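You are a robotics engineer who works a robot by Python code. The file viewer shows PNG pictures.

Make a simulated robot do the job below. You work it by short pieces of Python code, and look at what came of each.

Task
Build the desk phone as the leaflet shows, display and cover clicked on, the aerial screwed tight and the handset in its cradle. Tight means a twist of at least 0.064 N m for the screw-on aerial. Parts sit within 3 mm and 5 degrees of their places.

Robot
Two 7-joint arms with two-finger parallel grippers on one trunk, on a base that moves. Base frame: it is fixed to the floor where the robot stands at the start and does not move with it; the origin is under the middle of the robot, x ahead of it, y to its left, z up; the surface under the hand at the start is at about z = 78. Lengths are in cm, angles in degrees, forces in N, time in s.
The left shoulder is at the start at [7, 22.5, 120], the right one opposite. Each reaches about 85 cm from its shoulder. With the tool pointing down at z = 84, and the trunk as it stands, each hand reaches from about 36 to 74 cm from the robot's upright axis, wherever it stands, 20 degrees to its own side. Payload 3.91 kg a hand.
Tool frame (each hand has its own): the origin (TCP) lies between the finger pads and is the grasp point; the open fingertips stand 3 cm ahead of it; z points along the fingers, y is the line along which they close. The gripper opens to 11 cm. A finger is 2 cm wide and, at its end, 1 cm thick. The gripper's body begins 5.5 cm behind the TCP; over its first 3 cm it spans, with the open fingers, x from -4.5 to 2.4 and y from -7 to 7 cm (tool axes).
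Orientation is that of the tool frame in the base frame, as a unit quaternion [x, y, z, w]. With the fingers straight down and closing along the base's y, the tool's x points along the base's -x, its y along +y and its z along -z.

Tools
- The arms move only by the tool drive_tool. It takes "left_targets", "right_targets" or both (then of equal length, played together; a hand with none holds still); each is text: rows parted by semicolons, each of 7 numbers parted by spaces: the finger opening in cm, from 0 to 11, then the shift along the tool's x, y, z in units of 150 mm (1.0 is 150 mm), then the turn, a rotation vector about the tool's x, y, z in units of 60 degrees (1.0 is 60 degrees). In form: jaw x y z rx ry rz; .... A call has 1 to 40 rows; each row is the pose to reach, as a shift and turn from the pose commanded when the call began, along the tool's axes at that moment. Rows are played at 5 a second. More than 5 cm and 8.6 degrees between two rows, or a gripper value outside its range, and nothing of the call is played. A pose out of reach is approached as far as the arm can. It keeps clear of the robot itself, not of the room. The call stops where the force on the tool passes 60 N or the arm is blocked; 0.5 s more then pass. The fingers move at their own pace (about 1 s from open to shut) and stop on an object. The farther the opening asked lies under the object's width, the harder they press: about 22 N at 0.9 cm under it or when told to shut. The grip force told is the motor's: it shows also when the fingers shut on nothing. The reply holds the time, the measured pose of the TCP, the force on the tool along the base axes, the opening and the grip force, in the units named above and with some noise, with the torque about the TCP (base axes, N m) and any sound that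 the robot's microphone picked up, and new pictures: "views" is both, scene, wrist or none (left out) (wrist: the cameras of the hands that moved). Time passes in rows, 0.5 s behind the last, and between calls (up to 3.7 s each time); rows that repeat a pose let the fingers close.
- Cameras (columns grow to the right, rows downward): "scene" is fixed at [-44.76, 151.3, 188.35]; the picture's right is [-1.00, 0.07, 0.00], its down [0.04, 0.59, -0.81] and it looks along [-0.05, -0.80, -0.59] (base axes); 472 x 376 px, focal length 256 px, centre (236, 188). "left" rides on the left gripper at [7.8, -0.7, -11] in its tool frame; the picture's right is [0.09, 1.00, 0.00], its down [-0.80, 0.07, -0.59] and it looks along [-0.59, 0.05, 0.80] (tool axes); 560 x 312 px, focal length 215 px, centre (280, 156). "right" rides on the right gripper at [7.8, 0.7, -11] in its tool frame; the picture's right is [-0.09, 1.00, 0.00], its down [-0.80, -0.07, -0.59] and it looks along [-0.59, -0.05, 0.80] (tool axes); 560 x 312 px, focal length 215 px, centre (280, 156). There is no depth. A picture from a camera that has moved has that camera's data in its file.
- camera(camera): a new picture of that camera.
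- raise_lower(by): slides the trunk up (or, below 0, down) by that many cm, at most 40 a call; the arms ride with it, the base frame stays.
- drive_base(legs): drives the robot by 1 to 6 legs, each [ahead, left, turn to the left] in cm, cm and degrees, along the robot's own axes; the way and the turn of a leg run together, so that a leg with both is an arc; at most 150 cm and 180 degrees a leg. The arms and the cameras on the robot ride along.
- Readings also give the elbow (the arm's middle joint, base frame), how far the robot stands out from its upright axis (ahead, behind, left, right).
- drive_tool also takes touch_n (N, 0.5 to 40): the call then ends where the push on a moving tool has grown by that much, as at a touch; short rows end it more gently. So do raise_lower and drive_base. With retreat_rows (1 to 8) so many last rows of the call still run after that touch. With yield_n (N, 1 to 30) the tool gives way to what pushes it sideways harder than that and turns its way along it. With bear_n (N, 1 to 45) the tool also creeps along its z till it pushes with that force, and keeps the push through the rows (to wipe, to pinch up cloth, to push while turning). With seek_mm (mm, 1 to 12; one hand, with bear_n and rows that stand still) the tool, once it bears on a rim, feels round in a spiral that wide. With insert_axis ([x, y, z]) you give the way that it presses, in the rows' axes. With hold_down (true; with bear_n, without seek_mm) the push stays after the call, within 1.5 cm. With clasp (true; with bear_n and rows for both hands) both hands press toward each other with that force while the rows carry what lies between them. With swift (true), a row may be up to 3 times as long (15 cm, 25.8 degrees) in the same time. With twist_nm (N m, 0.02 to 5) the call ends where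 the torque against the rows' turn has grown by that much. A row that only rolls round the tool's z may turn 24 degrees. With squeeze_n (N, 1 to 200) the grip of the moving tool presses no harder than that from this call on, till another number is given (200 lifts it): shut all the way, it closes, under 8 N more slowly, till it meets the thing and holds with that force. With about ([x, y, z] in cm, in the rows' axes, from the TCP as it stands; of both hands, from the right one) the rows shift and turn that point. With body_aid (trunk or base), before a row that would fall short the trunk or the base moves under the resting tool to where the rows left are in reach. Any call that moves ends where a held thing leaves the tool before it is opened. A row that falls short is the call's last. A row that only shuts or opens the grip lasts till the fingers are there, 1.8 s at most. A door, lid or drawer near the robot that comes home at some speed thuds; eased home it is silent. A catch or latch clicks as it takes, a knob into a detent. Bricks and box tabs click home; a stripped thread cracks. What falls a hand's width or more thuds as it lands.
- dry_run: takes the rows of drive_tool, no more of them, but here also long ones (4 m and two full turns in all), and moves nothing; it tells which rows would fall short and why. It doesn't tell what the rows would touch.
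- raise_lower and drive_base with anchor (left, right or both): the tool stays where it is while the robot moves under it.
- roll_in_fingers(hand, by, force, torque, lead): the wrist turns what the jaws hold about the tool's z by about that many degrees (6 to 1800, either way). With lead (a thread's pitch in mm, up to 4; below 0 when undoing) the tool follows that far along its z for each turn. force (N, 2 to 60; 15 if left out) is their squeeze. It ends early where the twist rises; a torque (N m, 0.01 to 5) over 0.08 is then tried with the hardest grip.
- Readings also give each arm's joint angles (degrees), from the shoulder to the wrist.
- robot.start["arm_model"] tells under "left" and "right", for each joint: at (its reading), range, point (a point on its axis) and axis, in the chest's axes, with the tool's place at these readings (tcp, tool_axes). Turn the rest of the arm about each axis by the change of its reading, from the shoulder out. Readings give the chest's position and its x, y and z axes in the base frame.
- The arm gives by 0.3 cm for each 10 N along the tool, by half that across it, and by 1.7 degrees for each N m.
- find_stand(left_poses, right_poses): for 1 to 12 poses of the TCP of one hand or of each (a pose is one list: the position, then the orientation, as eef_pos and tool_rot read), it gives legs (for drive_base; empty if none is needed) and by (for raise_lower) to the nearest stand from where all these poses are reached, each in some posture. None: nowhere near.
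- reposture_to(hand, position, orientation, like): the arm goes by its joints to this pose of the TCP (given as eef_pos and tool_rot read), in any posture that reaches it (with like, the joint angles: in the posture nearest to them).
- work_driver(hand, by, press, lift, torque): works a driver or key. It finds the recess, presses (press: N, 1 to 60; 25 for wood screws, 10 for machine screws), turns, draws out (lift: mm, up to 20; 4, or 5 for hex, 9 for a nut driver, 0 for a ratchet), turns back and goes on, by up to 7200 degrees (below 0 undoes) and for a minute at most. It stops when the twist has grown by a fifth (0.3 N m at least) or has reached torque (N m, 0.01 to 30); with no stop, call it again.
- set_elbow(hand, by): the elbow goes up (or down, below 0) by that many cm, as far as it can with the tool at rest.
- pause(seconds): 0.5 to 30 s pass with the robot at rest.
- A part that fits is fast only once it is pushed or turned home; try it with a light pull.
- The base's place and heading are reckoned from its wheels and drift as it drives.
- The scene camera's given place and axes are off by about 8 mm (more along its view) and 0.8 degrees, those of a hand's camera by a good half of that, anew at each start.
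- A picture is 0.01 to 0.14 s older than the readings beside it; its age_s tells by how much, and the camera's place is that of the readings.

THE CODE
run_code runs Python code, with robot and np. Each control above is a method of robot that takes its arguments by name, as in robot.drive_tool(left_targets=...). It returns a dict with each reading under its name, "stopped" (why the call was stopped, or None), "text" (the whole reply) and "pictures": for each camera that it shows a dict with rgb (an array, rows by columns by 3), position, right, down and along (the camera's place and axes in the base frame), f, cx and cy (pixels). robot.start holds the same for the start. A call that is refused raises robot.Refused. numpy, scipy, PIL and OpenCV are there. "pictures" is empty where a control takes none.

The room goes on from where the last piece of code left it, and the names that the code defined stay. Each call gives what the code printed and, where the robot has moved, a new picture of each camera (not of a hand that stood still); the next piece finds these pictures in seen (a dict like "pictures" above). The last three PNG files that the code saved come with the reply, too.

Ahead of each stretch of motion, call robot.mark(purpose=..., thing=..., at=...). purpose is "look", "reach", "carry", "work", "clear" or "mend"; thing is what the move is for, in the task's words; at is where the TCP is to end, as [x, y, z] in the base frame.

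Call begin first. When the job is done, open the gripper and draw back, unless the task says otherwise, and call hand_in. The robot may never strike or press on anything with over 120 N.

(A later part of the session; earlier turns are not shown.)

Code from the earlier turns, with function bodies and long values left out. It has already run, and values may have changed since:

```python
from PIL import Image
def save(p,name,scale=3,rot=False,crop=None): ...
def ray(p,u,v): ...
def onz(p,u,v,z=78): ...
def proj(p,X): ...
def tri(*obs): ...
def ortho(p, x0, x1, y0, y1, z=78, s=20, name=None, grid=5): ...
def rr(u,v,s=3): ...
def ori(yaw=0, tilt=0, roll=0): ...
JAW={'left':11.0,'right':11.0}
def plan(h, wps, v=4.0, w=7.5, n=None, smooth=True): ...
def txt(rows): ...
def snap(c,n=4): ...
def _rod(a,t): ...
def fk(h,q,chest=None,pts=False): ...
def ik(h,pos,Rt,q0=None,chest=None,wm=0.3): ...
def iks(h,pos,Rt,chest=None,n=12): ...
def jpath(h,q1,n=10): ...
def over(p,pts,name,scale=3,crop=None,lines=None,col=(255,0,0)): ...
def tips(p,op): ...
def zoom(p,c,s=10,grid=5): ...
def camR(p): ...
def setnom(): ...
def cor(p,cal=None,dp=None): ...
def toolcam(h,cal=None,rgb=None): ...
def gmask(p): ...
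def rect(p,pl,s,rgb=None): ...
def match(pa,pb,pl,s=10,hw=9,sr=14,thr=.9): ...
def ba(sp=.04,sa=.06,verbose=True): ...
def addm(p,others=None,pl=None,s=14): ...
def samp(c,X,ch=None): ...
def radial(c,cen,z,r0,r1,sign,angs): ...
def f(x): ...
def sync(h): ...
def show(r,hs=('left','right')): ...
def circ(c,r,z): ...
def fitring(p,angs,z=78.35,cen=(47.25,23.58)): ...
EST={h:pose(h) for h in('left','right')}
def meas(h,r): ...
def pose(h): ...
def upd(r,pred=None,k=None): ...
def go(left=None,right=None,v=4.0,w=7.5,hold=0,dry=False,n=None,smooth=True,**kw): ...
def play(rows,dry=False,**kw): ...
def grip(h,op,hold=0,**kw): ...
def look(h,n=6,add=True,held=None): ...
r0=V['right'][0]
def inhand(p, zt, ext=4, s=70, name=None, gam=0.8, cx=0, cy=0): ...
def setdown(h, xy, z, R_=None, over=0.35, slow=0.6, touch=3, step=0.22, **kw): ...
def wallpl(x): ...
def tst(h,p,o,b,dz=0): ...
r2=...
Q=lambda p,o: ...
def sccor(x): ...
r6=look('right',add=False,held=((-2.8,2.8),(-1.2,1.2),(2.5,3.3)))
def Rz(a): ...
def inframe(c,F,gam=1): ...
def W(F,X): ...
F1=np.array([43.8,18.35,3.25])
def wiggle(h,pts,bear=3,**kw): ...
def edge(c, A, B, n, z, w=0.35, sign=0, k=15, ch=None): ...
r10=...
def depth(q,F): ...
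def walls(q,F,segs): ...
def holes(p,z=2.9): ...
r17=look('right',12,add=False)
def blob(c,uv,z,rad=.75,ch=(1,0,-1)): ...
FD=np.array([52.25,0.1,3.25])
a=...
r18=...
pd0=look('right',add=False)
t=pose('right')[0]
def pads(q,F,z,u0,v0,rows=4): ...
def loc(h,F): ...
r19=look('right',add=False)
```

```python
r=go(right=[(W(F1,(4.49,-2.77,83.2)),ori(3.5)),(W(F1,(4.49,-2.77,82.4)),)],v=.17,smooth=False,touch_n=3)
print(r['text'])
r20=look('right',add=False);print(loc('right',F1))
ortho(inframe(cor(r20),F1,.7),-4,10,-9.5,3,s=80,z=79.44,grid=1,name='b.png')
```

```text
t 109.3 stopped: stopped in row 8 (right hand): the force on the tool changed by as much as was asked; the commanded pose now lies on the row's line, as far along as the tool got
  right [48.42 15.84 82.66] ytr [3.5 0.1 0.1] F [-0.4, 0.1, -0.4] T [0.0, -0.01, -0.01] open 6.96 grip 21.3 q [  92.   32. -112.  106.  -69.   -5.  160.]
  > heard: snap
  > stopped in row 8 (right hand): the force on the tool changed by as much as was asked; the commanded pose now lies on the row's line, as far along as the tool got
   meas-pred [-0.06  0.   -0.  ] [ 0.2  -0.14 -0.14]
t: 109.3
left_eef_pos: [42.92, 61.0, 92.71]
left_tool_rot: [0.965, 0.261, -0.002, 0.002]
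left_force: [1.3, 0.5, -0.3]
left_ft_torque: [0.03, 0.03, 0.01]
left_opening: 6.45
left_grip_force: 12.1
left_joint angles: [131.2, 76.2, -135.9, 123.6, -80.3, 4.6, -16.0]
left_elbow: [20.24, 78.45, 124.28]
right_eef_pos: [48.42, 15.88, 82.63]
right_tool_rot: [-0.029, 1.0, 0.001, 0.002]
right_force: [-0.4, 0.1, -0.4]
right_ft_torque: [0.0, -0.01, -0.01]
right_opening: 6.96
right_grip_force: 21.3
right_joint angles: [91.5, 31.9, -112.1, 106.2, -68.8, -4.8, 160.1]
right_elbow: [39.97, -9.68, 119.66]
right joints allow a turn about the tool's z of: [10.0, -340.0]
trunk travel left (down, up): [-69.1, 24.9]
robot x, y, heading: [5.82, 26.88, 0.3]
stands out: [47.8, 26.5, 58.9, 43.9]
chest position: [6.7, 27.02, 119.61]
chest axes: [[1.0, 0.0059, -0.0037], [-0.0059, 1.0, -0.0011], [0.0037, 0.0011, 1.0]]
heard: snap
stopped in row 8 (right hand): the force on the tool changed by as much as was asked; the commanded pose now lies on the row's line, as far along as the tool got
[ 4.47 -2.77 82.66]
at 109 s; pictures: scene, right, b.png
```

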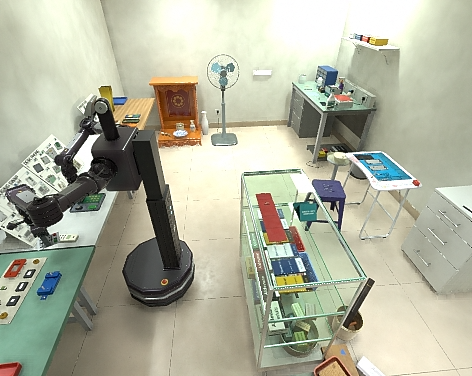

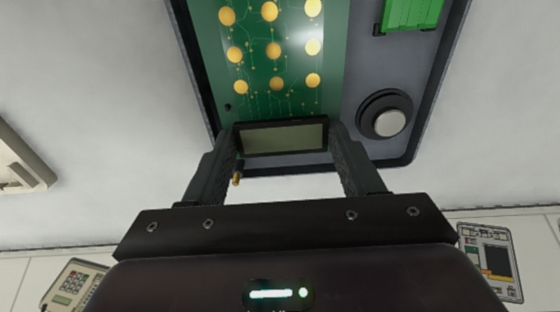

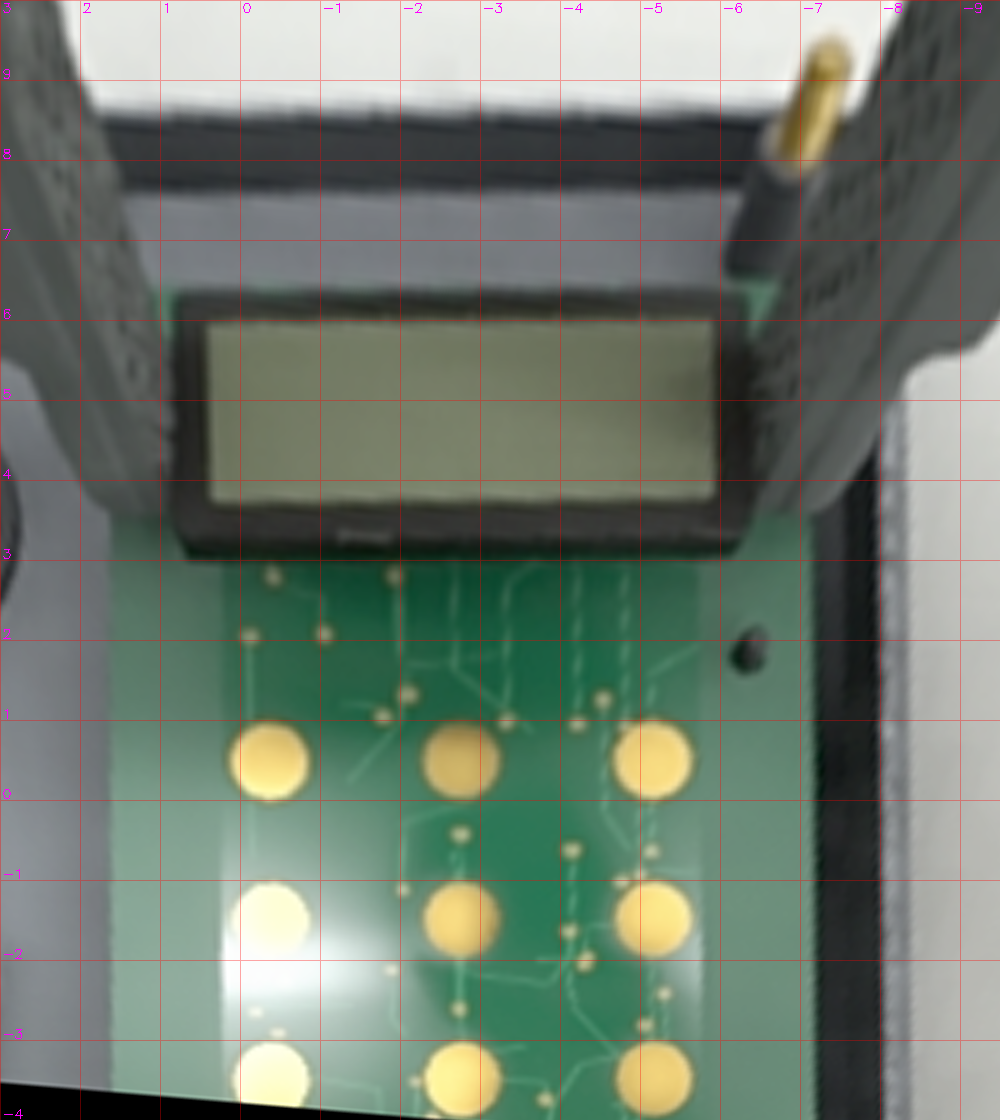

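```python
robot.mark(purpose='work',thing='display',at=list(pose('right')[0]))
def dz(h,ds,**kw): return play({h:[[JAW[h],0,0,d/15,0,0,0] for d in ds]},**kw)
def dots(p):
    tc=toolcam('right',rgb=p['rgb']);M=np.diag([-1,1,-1.]);q=dict(tc,position=M@tc['position'],right=M@tc['right'],down=M@tc['down'],along=M@tc['along'])
    return np.array([blob(q,g,-3.22,ch=(1,-.7,0)) for g in[(-4,2.4),(-4,-2.4),(-6,-2.4)]]).ravel(),8.5+edge(q,(3.1,0),(3.1,3),(1,0),-3.22,sign=-1),edge(q,(-1.05,-2),(-1.05,2),(1,0),-2.68,sign=1)
print(dots(r20))
dz('right',[.12,.24,.34,.34],touch_n=14)
p=look('right',add=False);print(dots(p))
dz('right',[-.25,-.45,-.55,-.55],touch_n=25)
p=look('right',add=False);print(dots(p))
```

```text
(array([-3.99,  2.41, -3.98, -2.39, -5.96, -2.4 ]), np.float64(8.5), np.float64(0.030000000000000027))
t 110.2 stopped: None
  right [48.4  15.85 82.4 ] ytr [3.4 0.1 0. ] F [-0.7, -0.4, 9.0] T [-0.1, 0.02, -0.03] open 6.96 grip 21.8 q [  91.   32. -112.  106.  -69.   -5.  160.]
   meas-pred [-0.04  0.02  0.23] [-0.13 -0.15 -0.14]
(array([-3.99,  2.41, -3.98, -2.39, -5.96, -2.4 ]), np.float64(8.495), np.float64(0.030000000000000027))
t 111.2 stopped: None
  right [48.41 15.85 82.87] ytr [3.4 0.1 0.1] F [-0.4, 0.3, -1.0] T [-0.01, -0.04, 0.01] open 6.96 grip 21.9 q [  92.   32. -112.  106.  -69.   -5.  160.]
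   meas-pred [ 0.03  0.   -0.22] [ 0.17 -0.07 -0.04]
(array([-4.  ,  2.41, -3.98, -2.38, -5.96, -2.4 ]), np.float64(8.4), np.float64(0.030000000000000027))
at 111 s; pictures: scene
```

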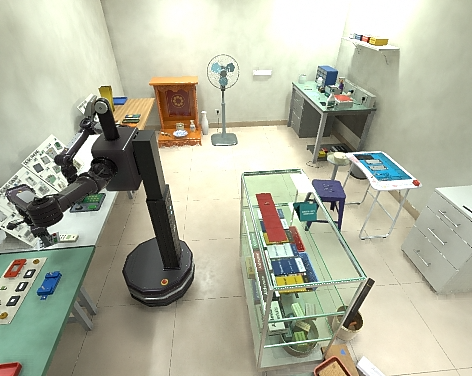

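```python
dz('right',[.12,.22]);EST['right']=(np.r_[pose('right')[0][:2],82.65],pose('right')[1])
robot.mark(purpose='clear',thing='display',at=list(pose('right')[0]+[0,0,4]))
grip('right',7.7)
p=look('right',add=False);print(dots(p))
FC0=np.array([45.2,-15.3,3.25])
Image.fromarray(np.hstack([ortho(inframe(cor(q),FC0,1.5),-10,10,-9.5,9.5,s=44,z=79.1,grid=1) for q in(r2,r0)])).save('c.png')
t=pose('right')[0]
go(right=[((t[0],t[1],85.5),),((49,11,88),ori(14),7.2),((50,2,89),ori(40),6.5)],v=3.5,w=8)
a=dict(right=[((52.7,-15.4,86),ori(93.25),4.4)],left=[((41.5,21,88),ori(-175)),(W(F1,(-2.5,-2.75,85.5)),ori(-176.6)),(W(F1,(-2.5,-2.75,83.9)),)],w=8,hold=2)
if go(**a,dry=True):
    robot.mark(purpose='carry',thing='keypad',at=list(W(F1,(-2.5,-2.75,82.8))))
    go(**a)
    l11=look('left',10,add=False);r21=look('right',add=False);save(l11,'a.png',3,True)
    Image.fromarray(np.hstack([ortho(inframe(cor(l11),F1,.7),-10,7,-9.5,9.5,s=50,z=79.44,grid=1),inhand(l11,3.23,8.5,50)])).save('b.png')
    print(loc('left',F1))
```

```text
t 112.5 stopped: None
  right [48.44 15.83 82.64] ytr [3.4 0.1 0.1] F [-0.8, 0.6, 1.8] T [-0.01, 0.0, -0.03] open 6.96 grip 21.9 q [  91.   32. -112.  106.  -69.   -5.  160.]
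   meas-pred [ 0.07 -0.06 -0.03] [ 0.06  0.02 -0.03]
t 113.3 stopped: None
  right [48.45 15.8  82.62] ytr [3.4 0.1 0.1] F [0.4, 0.4, 0.5] T [-0.01, 0.02, -0.02] open 7.66 grip 0.0 q [  91.   32. -112.  106.  -69.   -5.  160.]
  > right_mean force: [-0.02, 0.78, 1.3]
   meas-pred [ 0.05 -0.08 -0.09] [-0.08  0.07  0.01]
(array([-3.96,  2.45, -3.94, -2.35, -5.93, -2.37]), np.float64(8.56), np.float64(0.08000000000000002))
t 115.9 stopped: None
  right [50.05  2.   89.  ] ytr [40.1 -0.   0. ] F [0.7, 1.0, -0.1] T [-0.01, 0.03, -0.01] open 6.56 grip 0.1 q [ 104.   55. -115.  111.  -74.    2.  105.]
   meas-pred [ 0.14 -0.   -0.  ] [0.   0.09 0.17]
16 rows: every row is in reach
t 119.9 stopped: None
  left [41.49 15.47 83.93] ytr [-176.6   -0.    -0.1] F [-0.9, -0.1, -0.6] T [-0.02, 0.01, 0.02] open 6.45 grip 12.7 q [ 100.  -13. -116.   91.  -61.    9.   17.]
  right [ 52.72 -15.4   85.98] ytr [93.3  0.1  0.1] F [0.7, -0.6, 0.2] T [-0.01, 0.0, -0.01] open 4.29 grip 0.0 q [ 108.   67. -127.   92.  -69.    6.   21.]
  > left_mean force: [-0.06, -0.02, -0.27]
  > right_mean force: [0.02, 0.02, 0.01]
   meas-pred [0.1  0.01 0.09] [ 0.19 -0.05  0.12]
   meas-pred [ 0.05 -0.   -0.06] [0.28 0.32 0.07]
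[-2.47 -2.75 83.93]
at 120 s; pictures: scene, right, left, c.png, a.png, b.png
```

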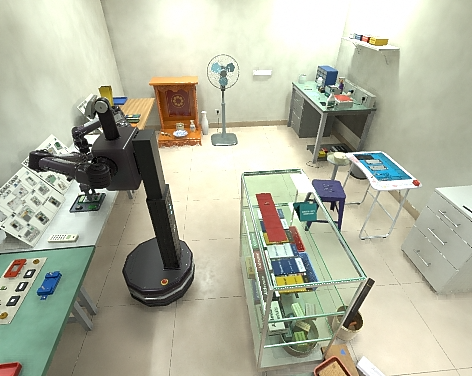

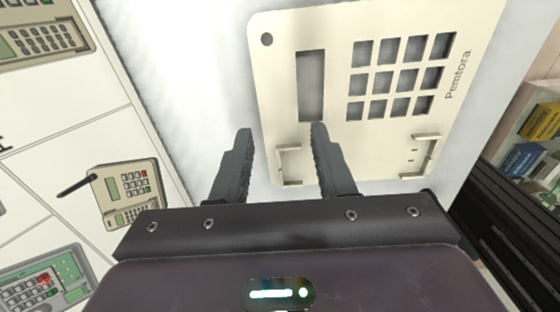

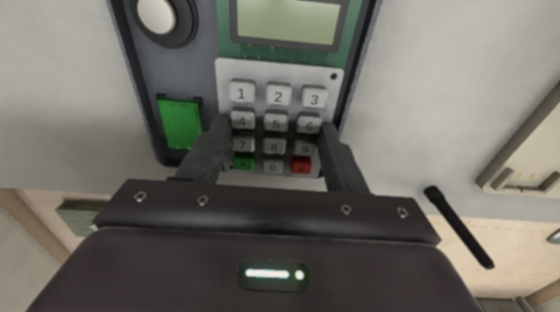

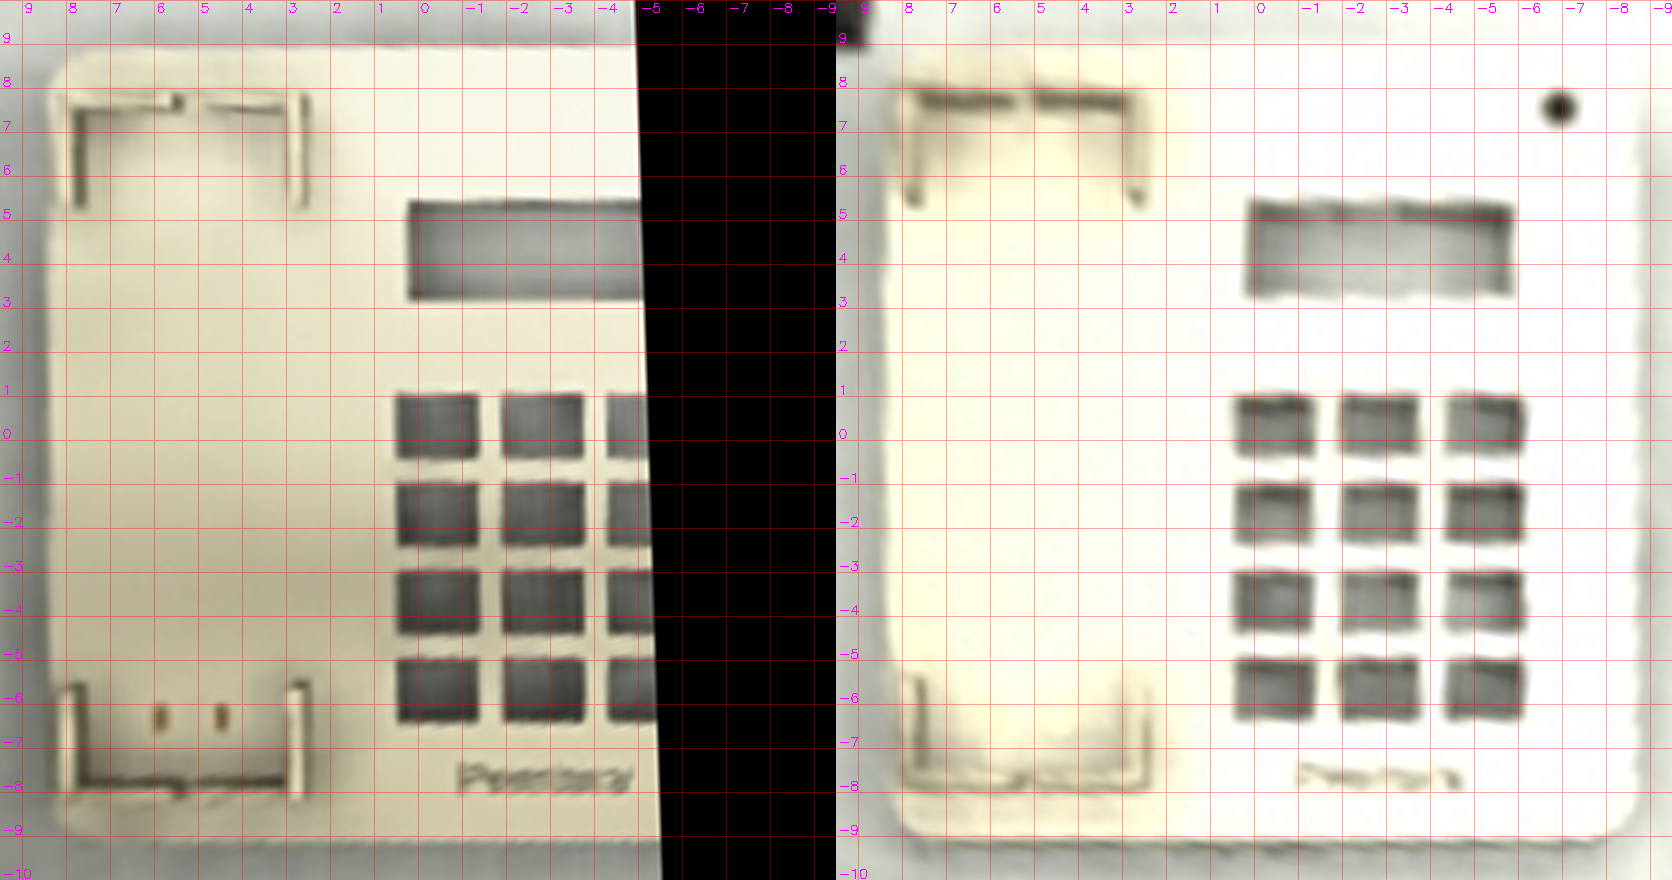

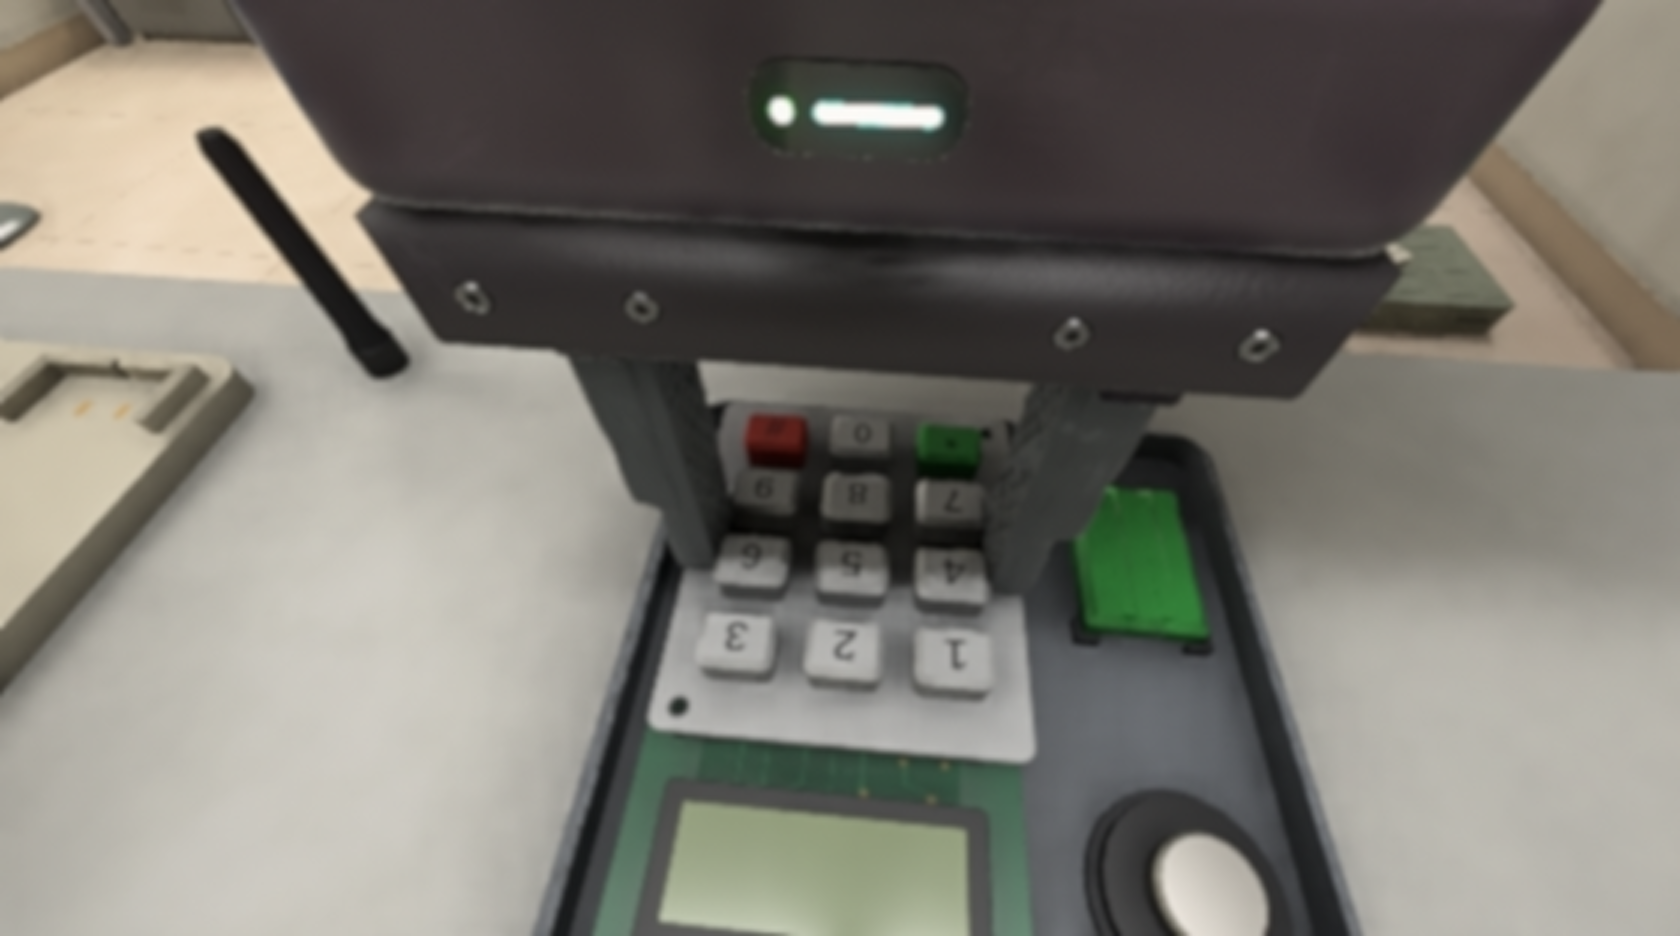

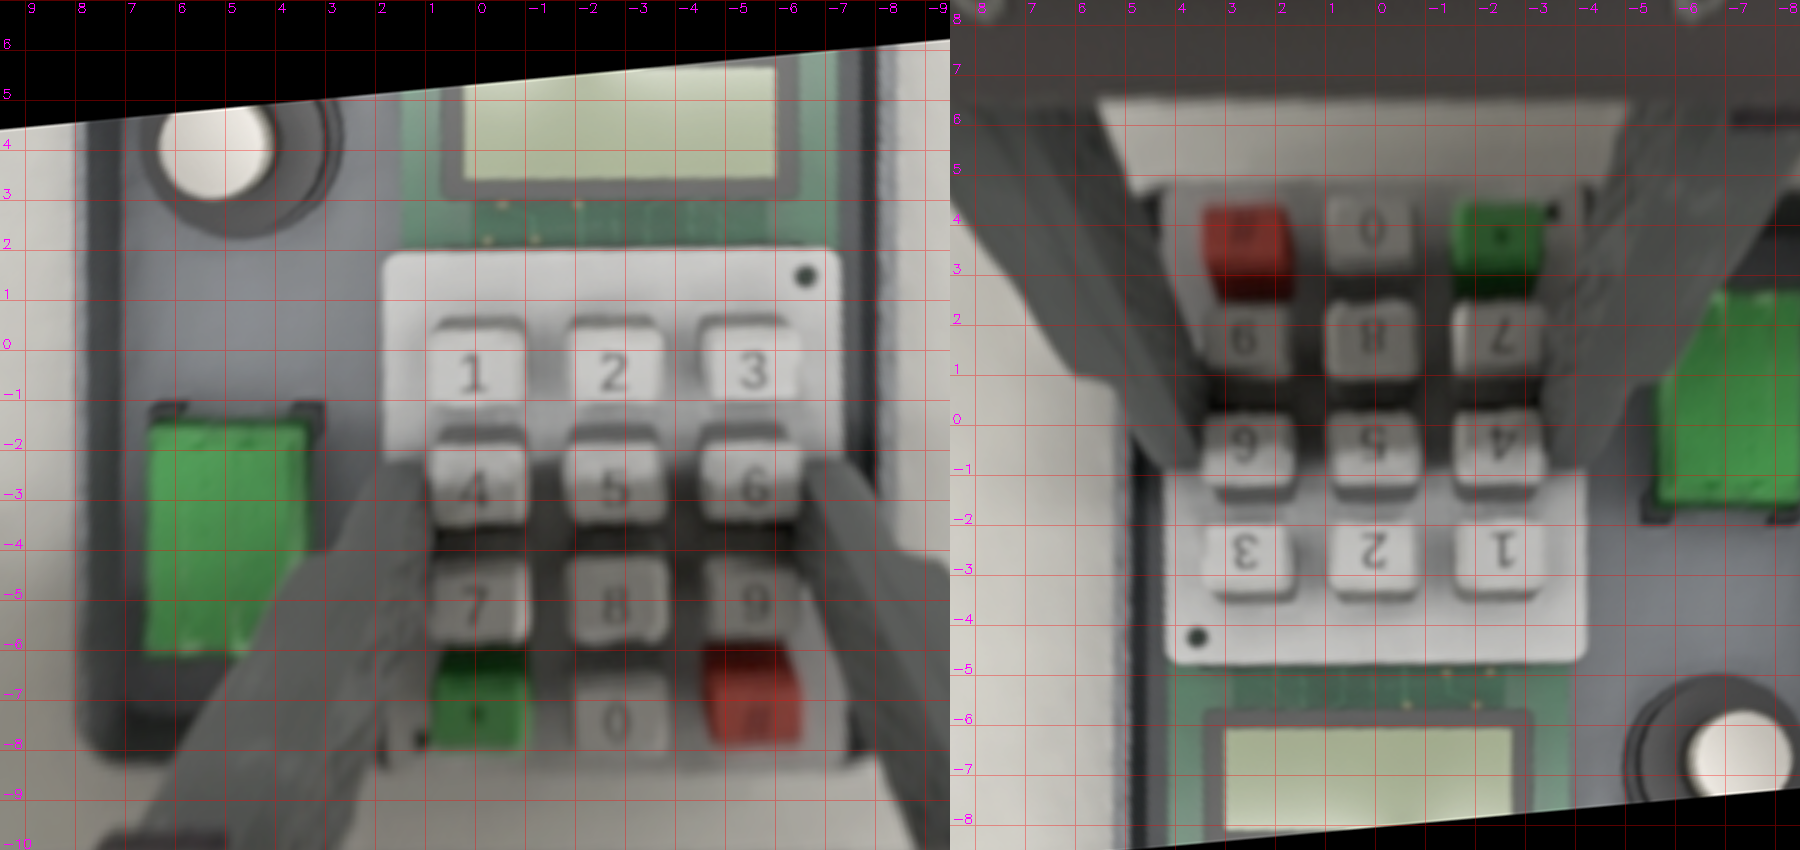

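```python
walls(l11,F1,dict(left1=(-6,-3),left2=(-1,1.5),left3=(1.5,3.5)))
def via(q,z=79.44,off=(0,0)):
    c=inframe(cor(q),F1);return np.array([blob(c,np.array(g)+off,z,rad=.22,ch=(1,0,0)) for g in[(2.8,-.41),(2.8,-1.93),(2.05,-.12),(2.08,-1.06)]])
print(via(r20),via(l11,off=(.13,-.14)))
for q in(r20,l11):
    c=inframe(cor(q),F1);print(1.55+edge(c,(2.3,1.55),(2.9,1.55),(0,1),79.44,ch=(-1,1,0)),-7.2+edge(c,(2.3,-7.2),(2.9,-7.2),(0,1),79.44,ch=(-1,1,0)))
walls(r20,F1,dict(top=(-1,3),left1=(-2.5,0),left2=(.5,3)))
Image.fromarray(np.hstack([ortho(inframe(cor(q),F1,.55),-3.5,5,-1,9,s=85,z=78.4,grid=.5) for q in(r20,l11)])).save('a.png')
def kholes(p,z=3.23): return np.hstack([inhand(p,z,.9,300,gam=.5,cx=cx,cy=cy) for cx,cy in((-4.25,3.55),(4.3,-3.55))])
Image.fromarray(kholes(l11)).save('b.png')
```

```text
{'left1': 7.775, 'left2': 7.77, 'left3': 7.77}
[[ 2.79 -0.42]
 [ 2.8  -1.94]
 [ 2.03 -0.12]
 [ 2.07 -1.05]] [[ 3.06 -0.57]
 [ 3.06 -2.06]
 [ 1.9  -0.25]
 [ 1.96 -1.2 ]]
1.6300000000000001 -7.16
1.46 -7.25
{'top': 8.535, 'left1': 7.945, 'left2': 7.96}
at 120 s; pictures: a.png, b.png
```

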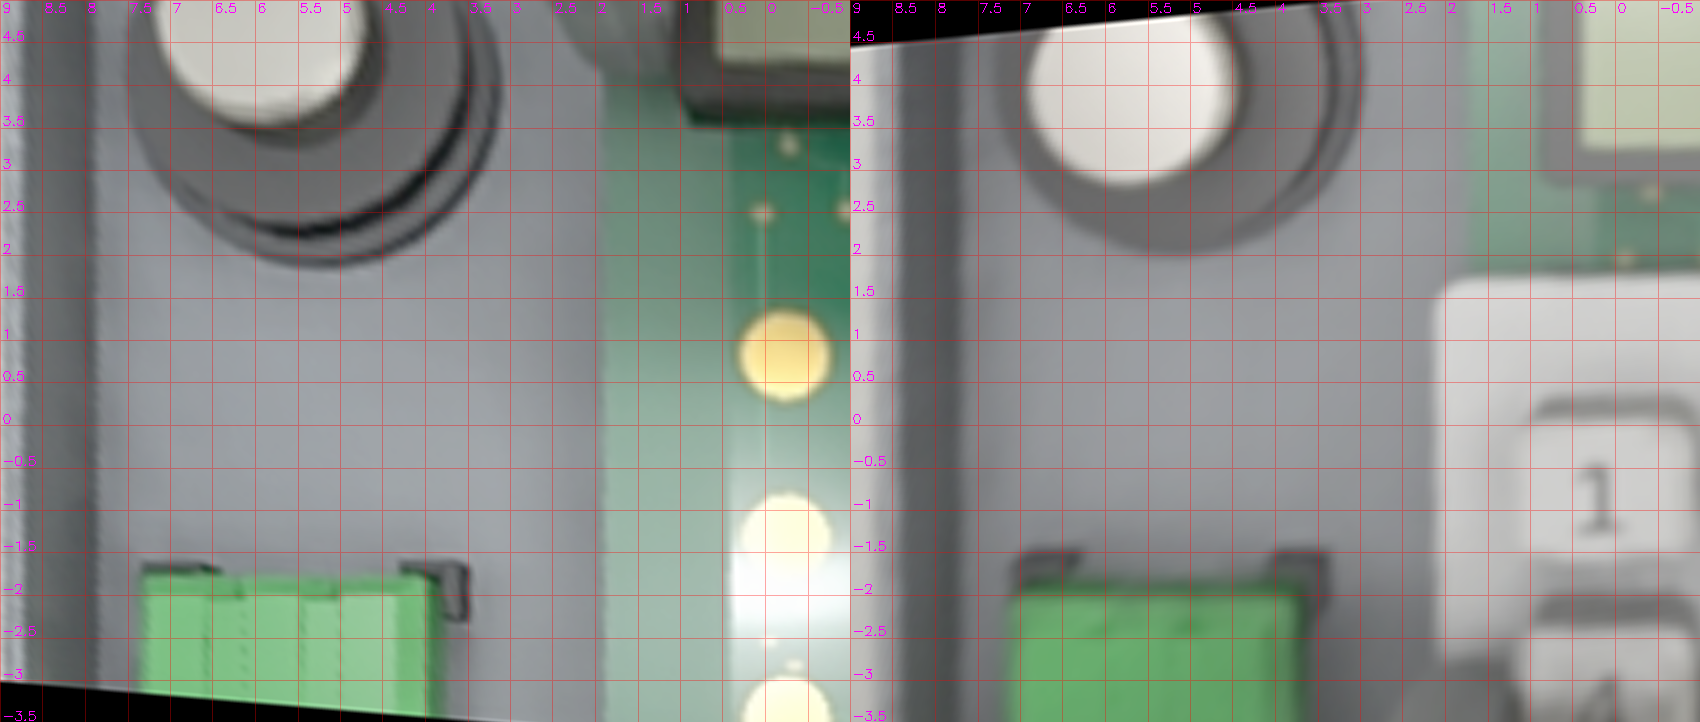

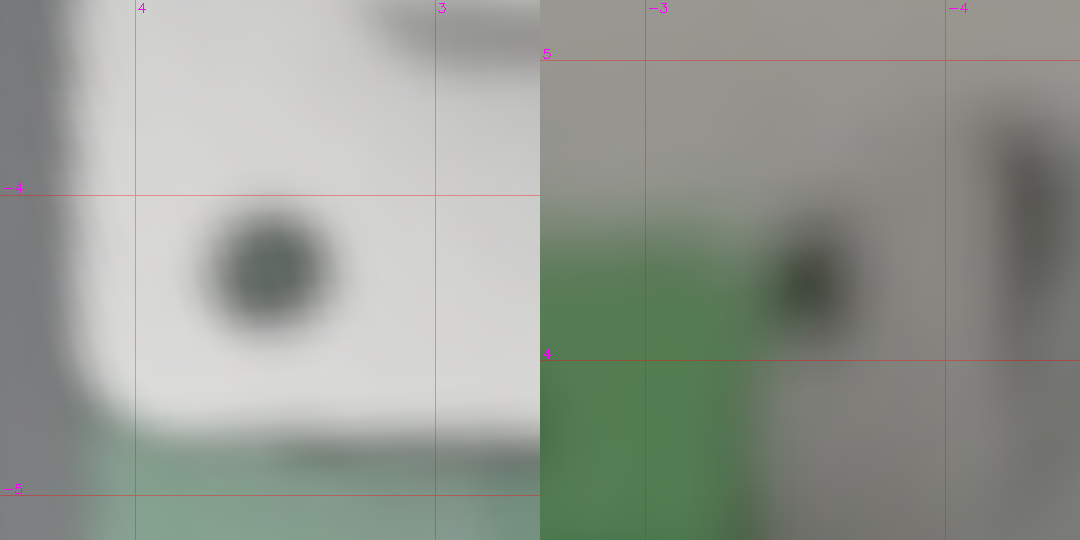

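```python
r=go(left=[(W(F1,(-2.36,-2.91,83.7)),ori(-176.85)),(W(F1,(-2.36,-2.91,82.5)),)],v=.17,smooth=False,touch_n=3)
l12=look('left',10,add=False);print(loc('left',F1));walls(l12,F1,dict(left1=(-6,-3),left2=(-1,1.5),left3=(1.5,3.5)))
Image.fromarray(kholes(l12)).save('b.png')
Image.fromarray(np.hstack([ortho(inframe(cor(l12),F1,.7),-10,7,-9.5,9.5,s=50,z=79.44,grid=1),inhand(l12,3.23,8.5,50)])).save('a.png')
```

```text
t 121.9 stopped: stopped in row 8 (left hand): the force on the tool changed by as much as was asked; the commanded pose now lies on the row's line, as far along as the tool got
  left [41.61 15.3  83.27] ytr [-176.7   -0.1   -0.1] F [1.1, 0.7, -0.1] T [0.03, -0.01, -0.01] open 6.45 grip 12.4 q [  99.  -13. -117.   90.  -61.    8.   17.]
  > stopped in row 8 (left hand): the force on the tool changed by as much as was asked; the commanded pose now lies on the row's line, as far along as the tool got
   meas-pred [-0.   -0.04 -0.  ] [ 0.2  -0.16  0.36]
[-2.36 -2.93 83.27]
{'left1': 7.78, 'left2': 7.77, 'left3': 7.765}
at 122 s; pictures: scene, left, b.png, a.png
```

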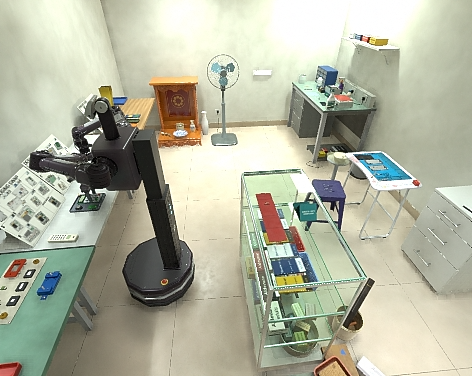

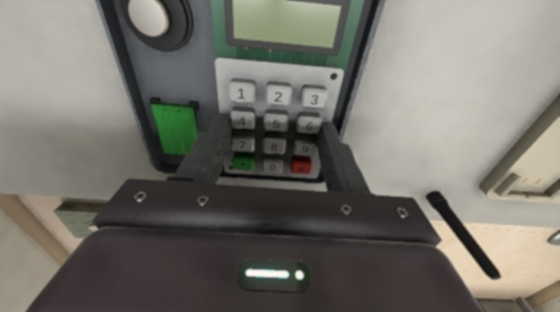

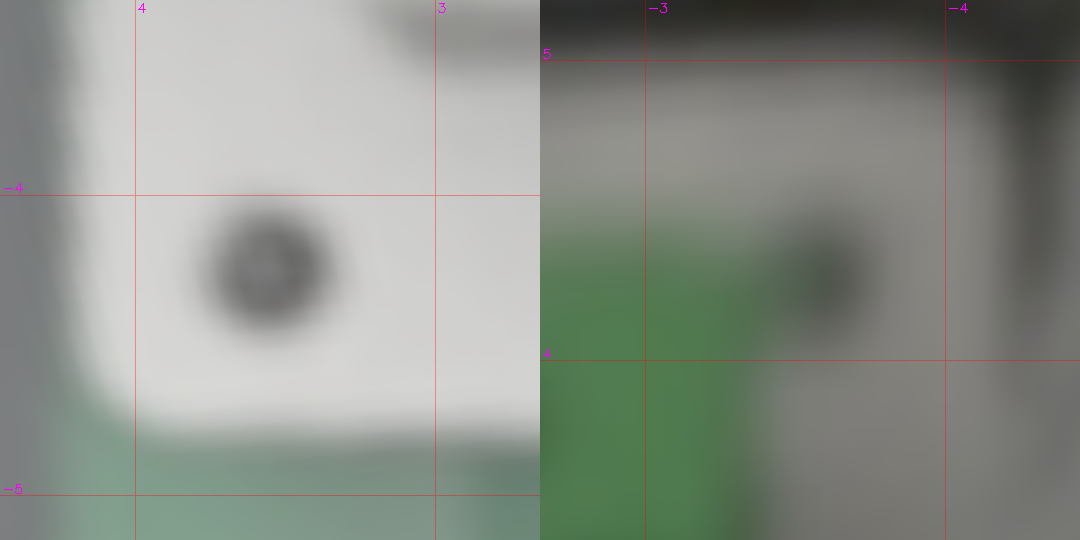

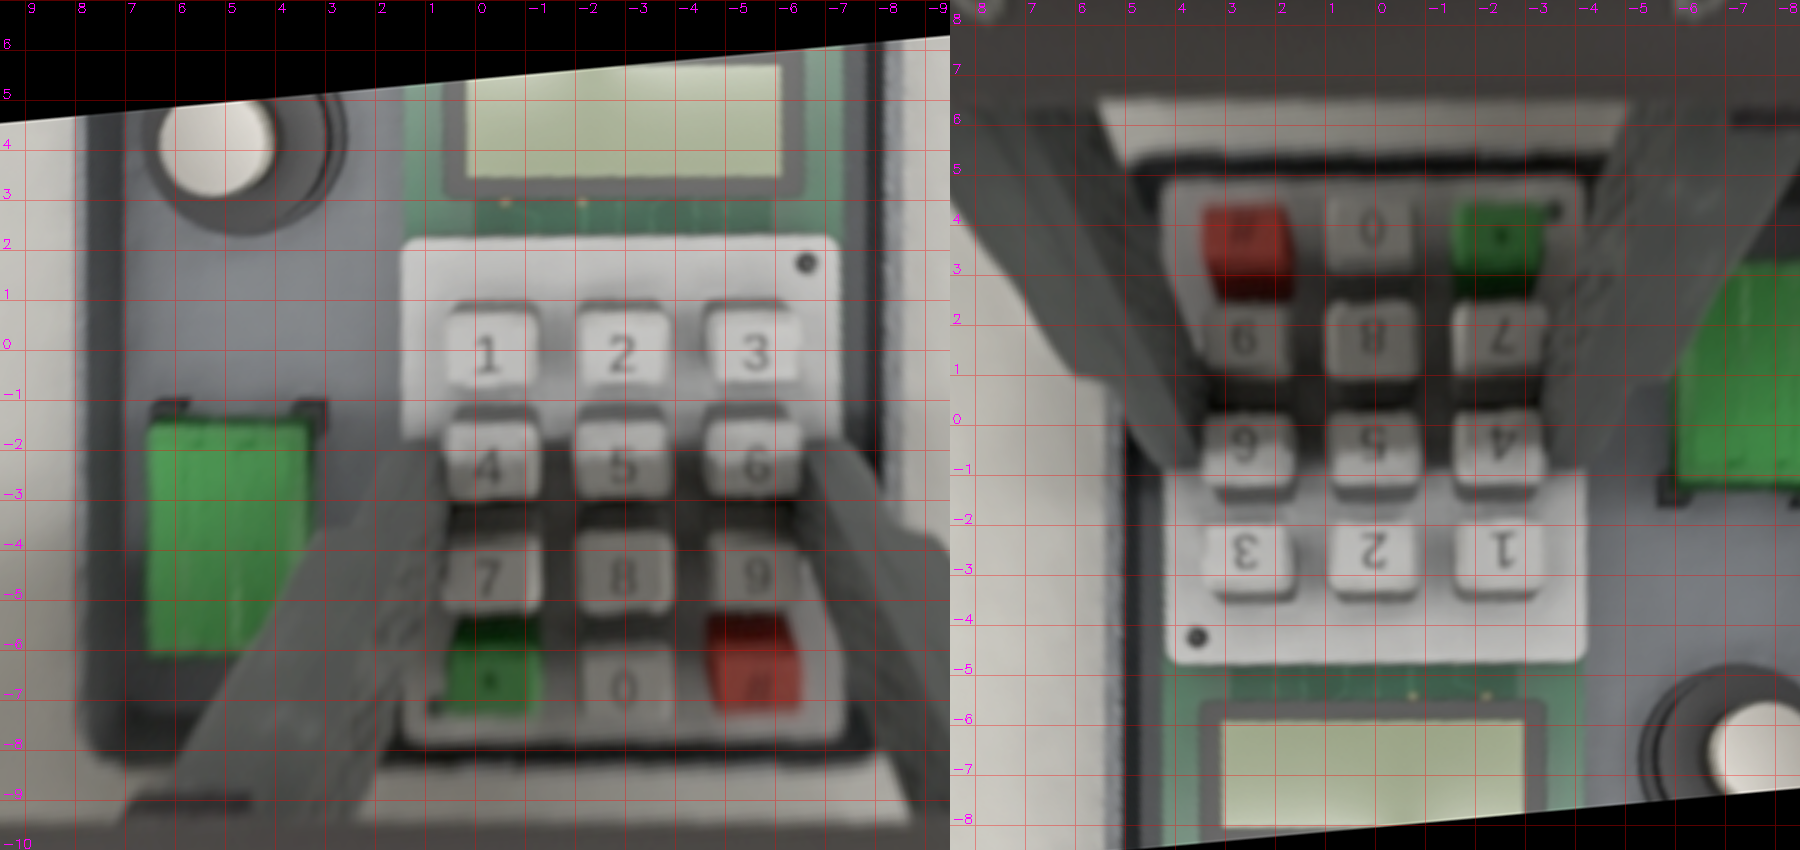

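```python
r=go(left=[(W(F1,(-2.365,-2.93,83.22)),ori(-177.2)),(W(F1,(-2.365,-2.93,82.5)),)],v=.15,w=.4,smooth=False,touch_n=3.5)
l13=look('left',10,add=False);print(loc('left',F1));walls(l13,F1,dict(left1=(-6,-3),left2=(-1,1.5),left3=(1.5,3.5)))
Image.fromarray(kholes(l13)).save('b.png')
Image.fromarray(np.hstack([ortho(inframe(cor(l13),F1,.7),-10,7,-9.5,9.5,s=50,z=79.44,grid=1),inhand(l13,3.23,8.5,50)])).save('a.png')
```

```text
t 123.9 stopped: stopped in row 7 (left hand): the force on the tool changed by as much as was asked; the commanded pose now lies on the row's line, as far along as the tool got
  left [41.63 15.32 82.77] ytr [-177.3   -0.     0.1] F [0.3, -1.3, -0.3] T [0.03, -0.02, 0.02] open 6.45 grip 11.6 q [  99.  -13. -118.   90.  -60.    8.   16.]
  > stopped in row 7 (left hand): the force on the tool changed by as much as was asked; the commanded pose now lies on the row's line, as far along as the tool got
   meas-pred [ 0.07  0.09 -0.  ] [-0.23 -0.04 -0.33]
[-2.34 -2.9  82.77]
{'left1': 7.73, 'left2': 7.745, 'left3': 7.755}
at 124 s; pictures: scene, left, b.png, a.png
```

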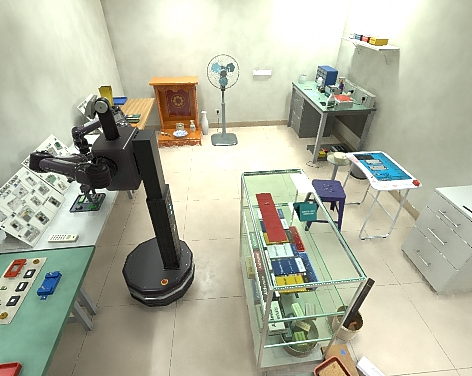

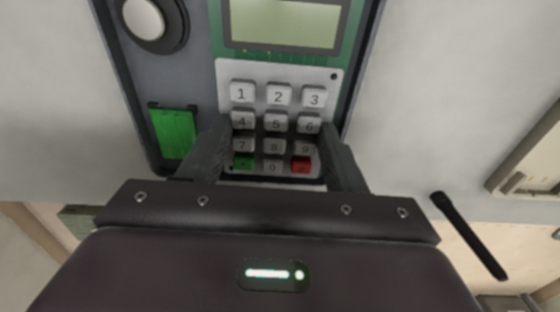

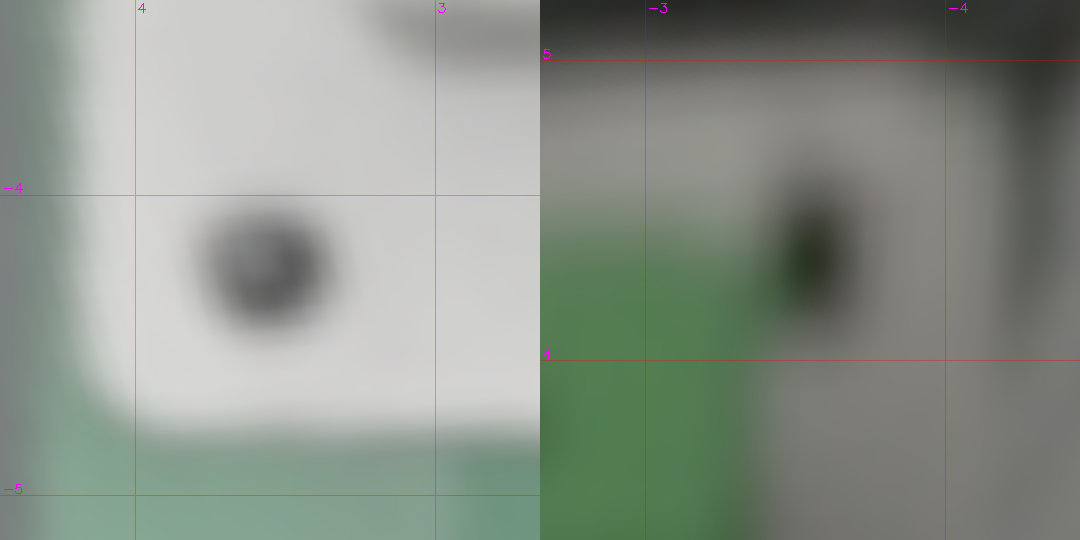

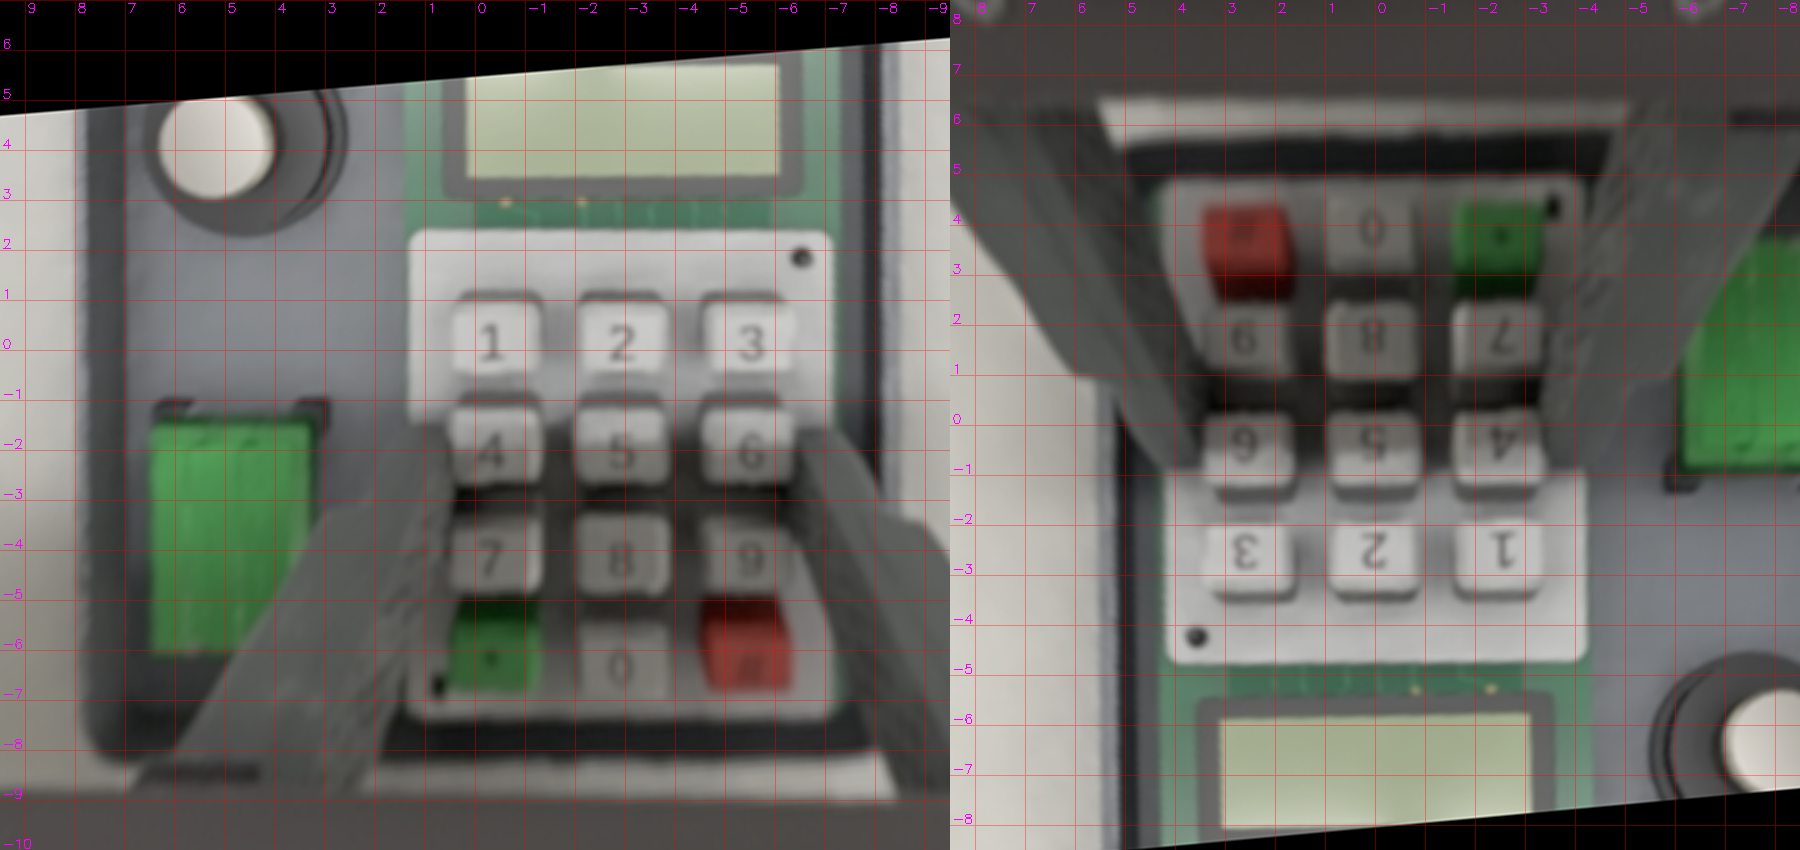

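```python
t=pose('left')[0];JAW['left']=7.2
a=dict(left=[((t[0],t[1],86),),((42,19,89),ori(-165),7.2),((45.3,49.8,88),ori(0),6.5)],w=8.3)
if go(**a,dry=True):
    robot.mark(purpose='clear',thing='keypad',at=[45.3,49.8,88])
    grip('left',7.2)
    go(**a)
    l14=look('left',add=False);save(l14,'a.png',3,True)
r21=look('right',10,add=False);FC=np.array([45.4,-15.0,3.25])
ortho(inframe(cor(r21),FC,1.5),-10,10.5,-9.5,9.5,s=60,z=79.1,grid=1,name='b.png')
Image.fromarray(np.vstack([ortho(inframe(cor(q),FC,1.2),2,10.5,-9.5,9.5,s=60,z=79.1,grid=1) for q in(r18,pd0,r10)])).save('c.png')
```

```text
24 rows: every row is in reach
t 124.6 stopped: None
  left [41.65 15.35 82.79] ytr [-177.4    0.     0.1] F [-1.4, 0.1, 1.1] T [0.0, -0.01, 0.0] open 7.15 grip 0.1 q [  99.  -13. -118.   90.  -60.    8.   16.]
  > left_mean force: [-0.11, -0.15, -0.3]
   meas-pred [0.04 0.07 0.04] [-0.07  0.07 -0.21]
t 130.4 stopped: None
  left [45.27 49.78 88.02] ytr [ 0.  -0.1 -0. ] F [0.8, 1.1, -0.3] T [0.03, 0.01, 0.02] open 6.56 grip 0.1 q [ 101.   57. -113.  121.  -75.   -2.  153.]
   meas-pred [-0.1  -0.05  0.05] [-0.04  0.18  0.11]
at 130 s; pictures: scene, left, a.png, b.png, c.png
```

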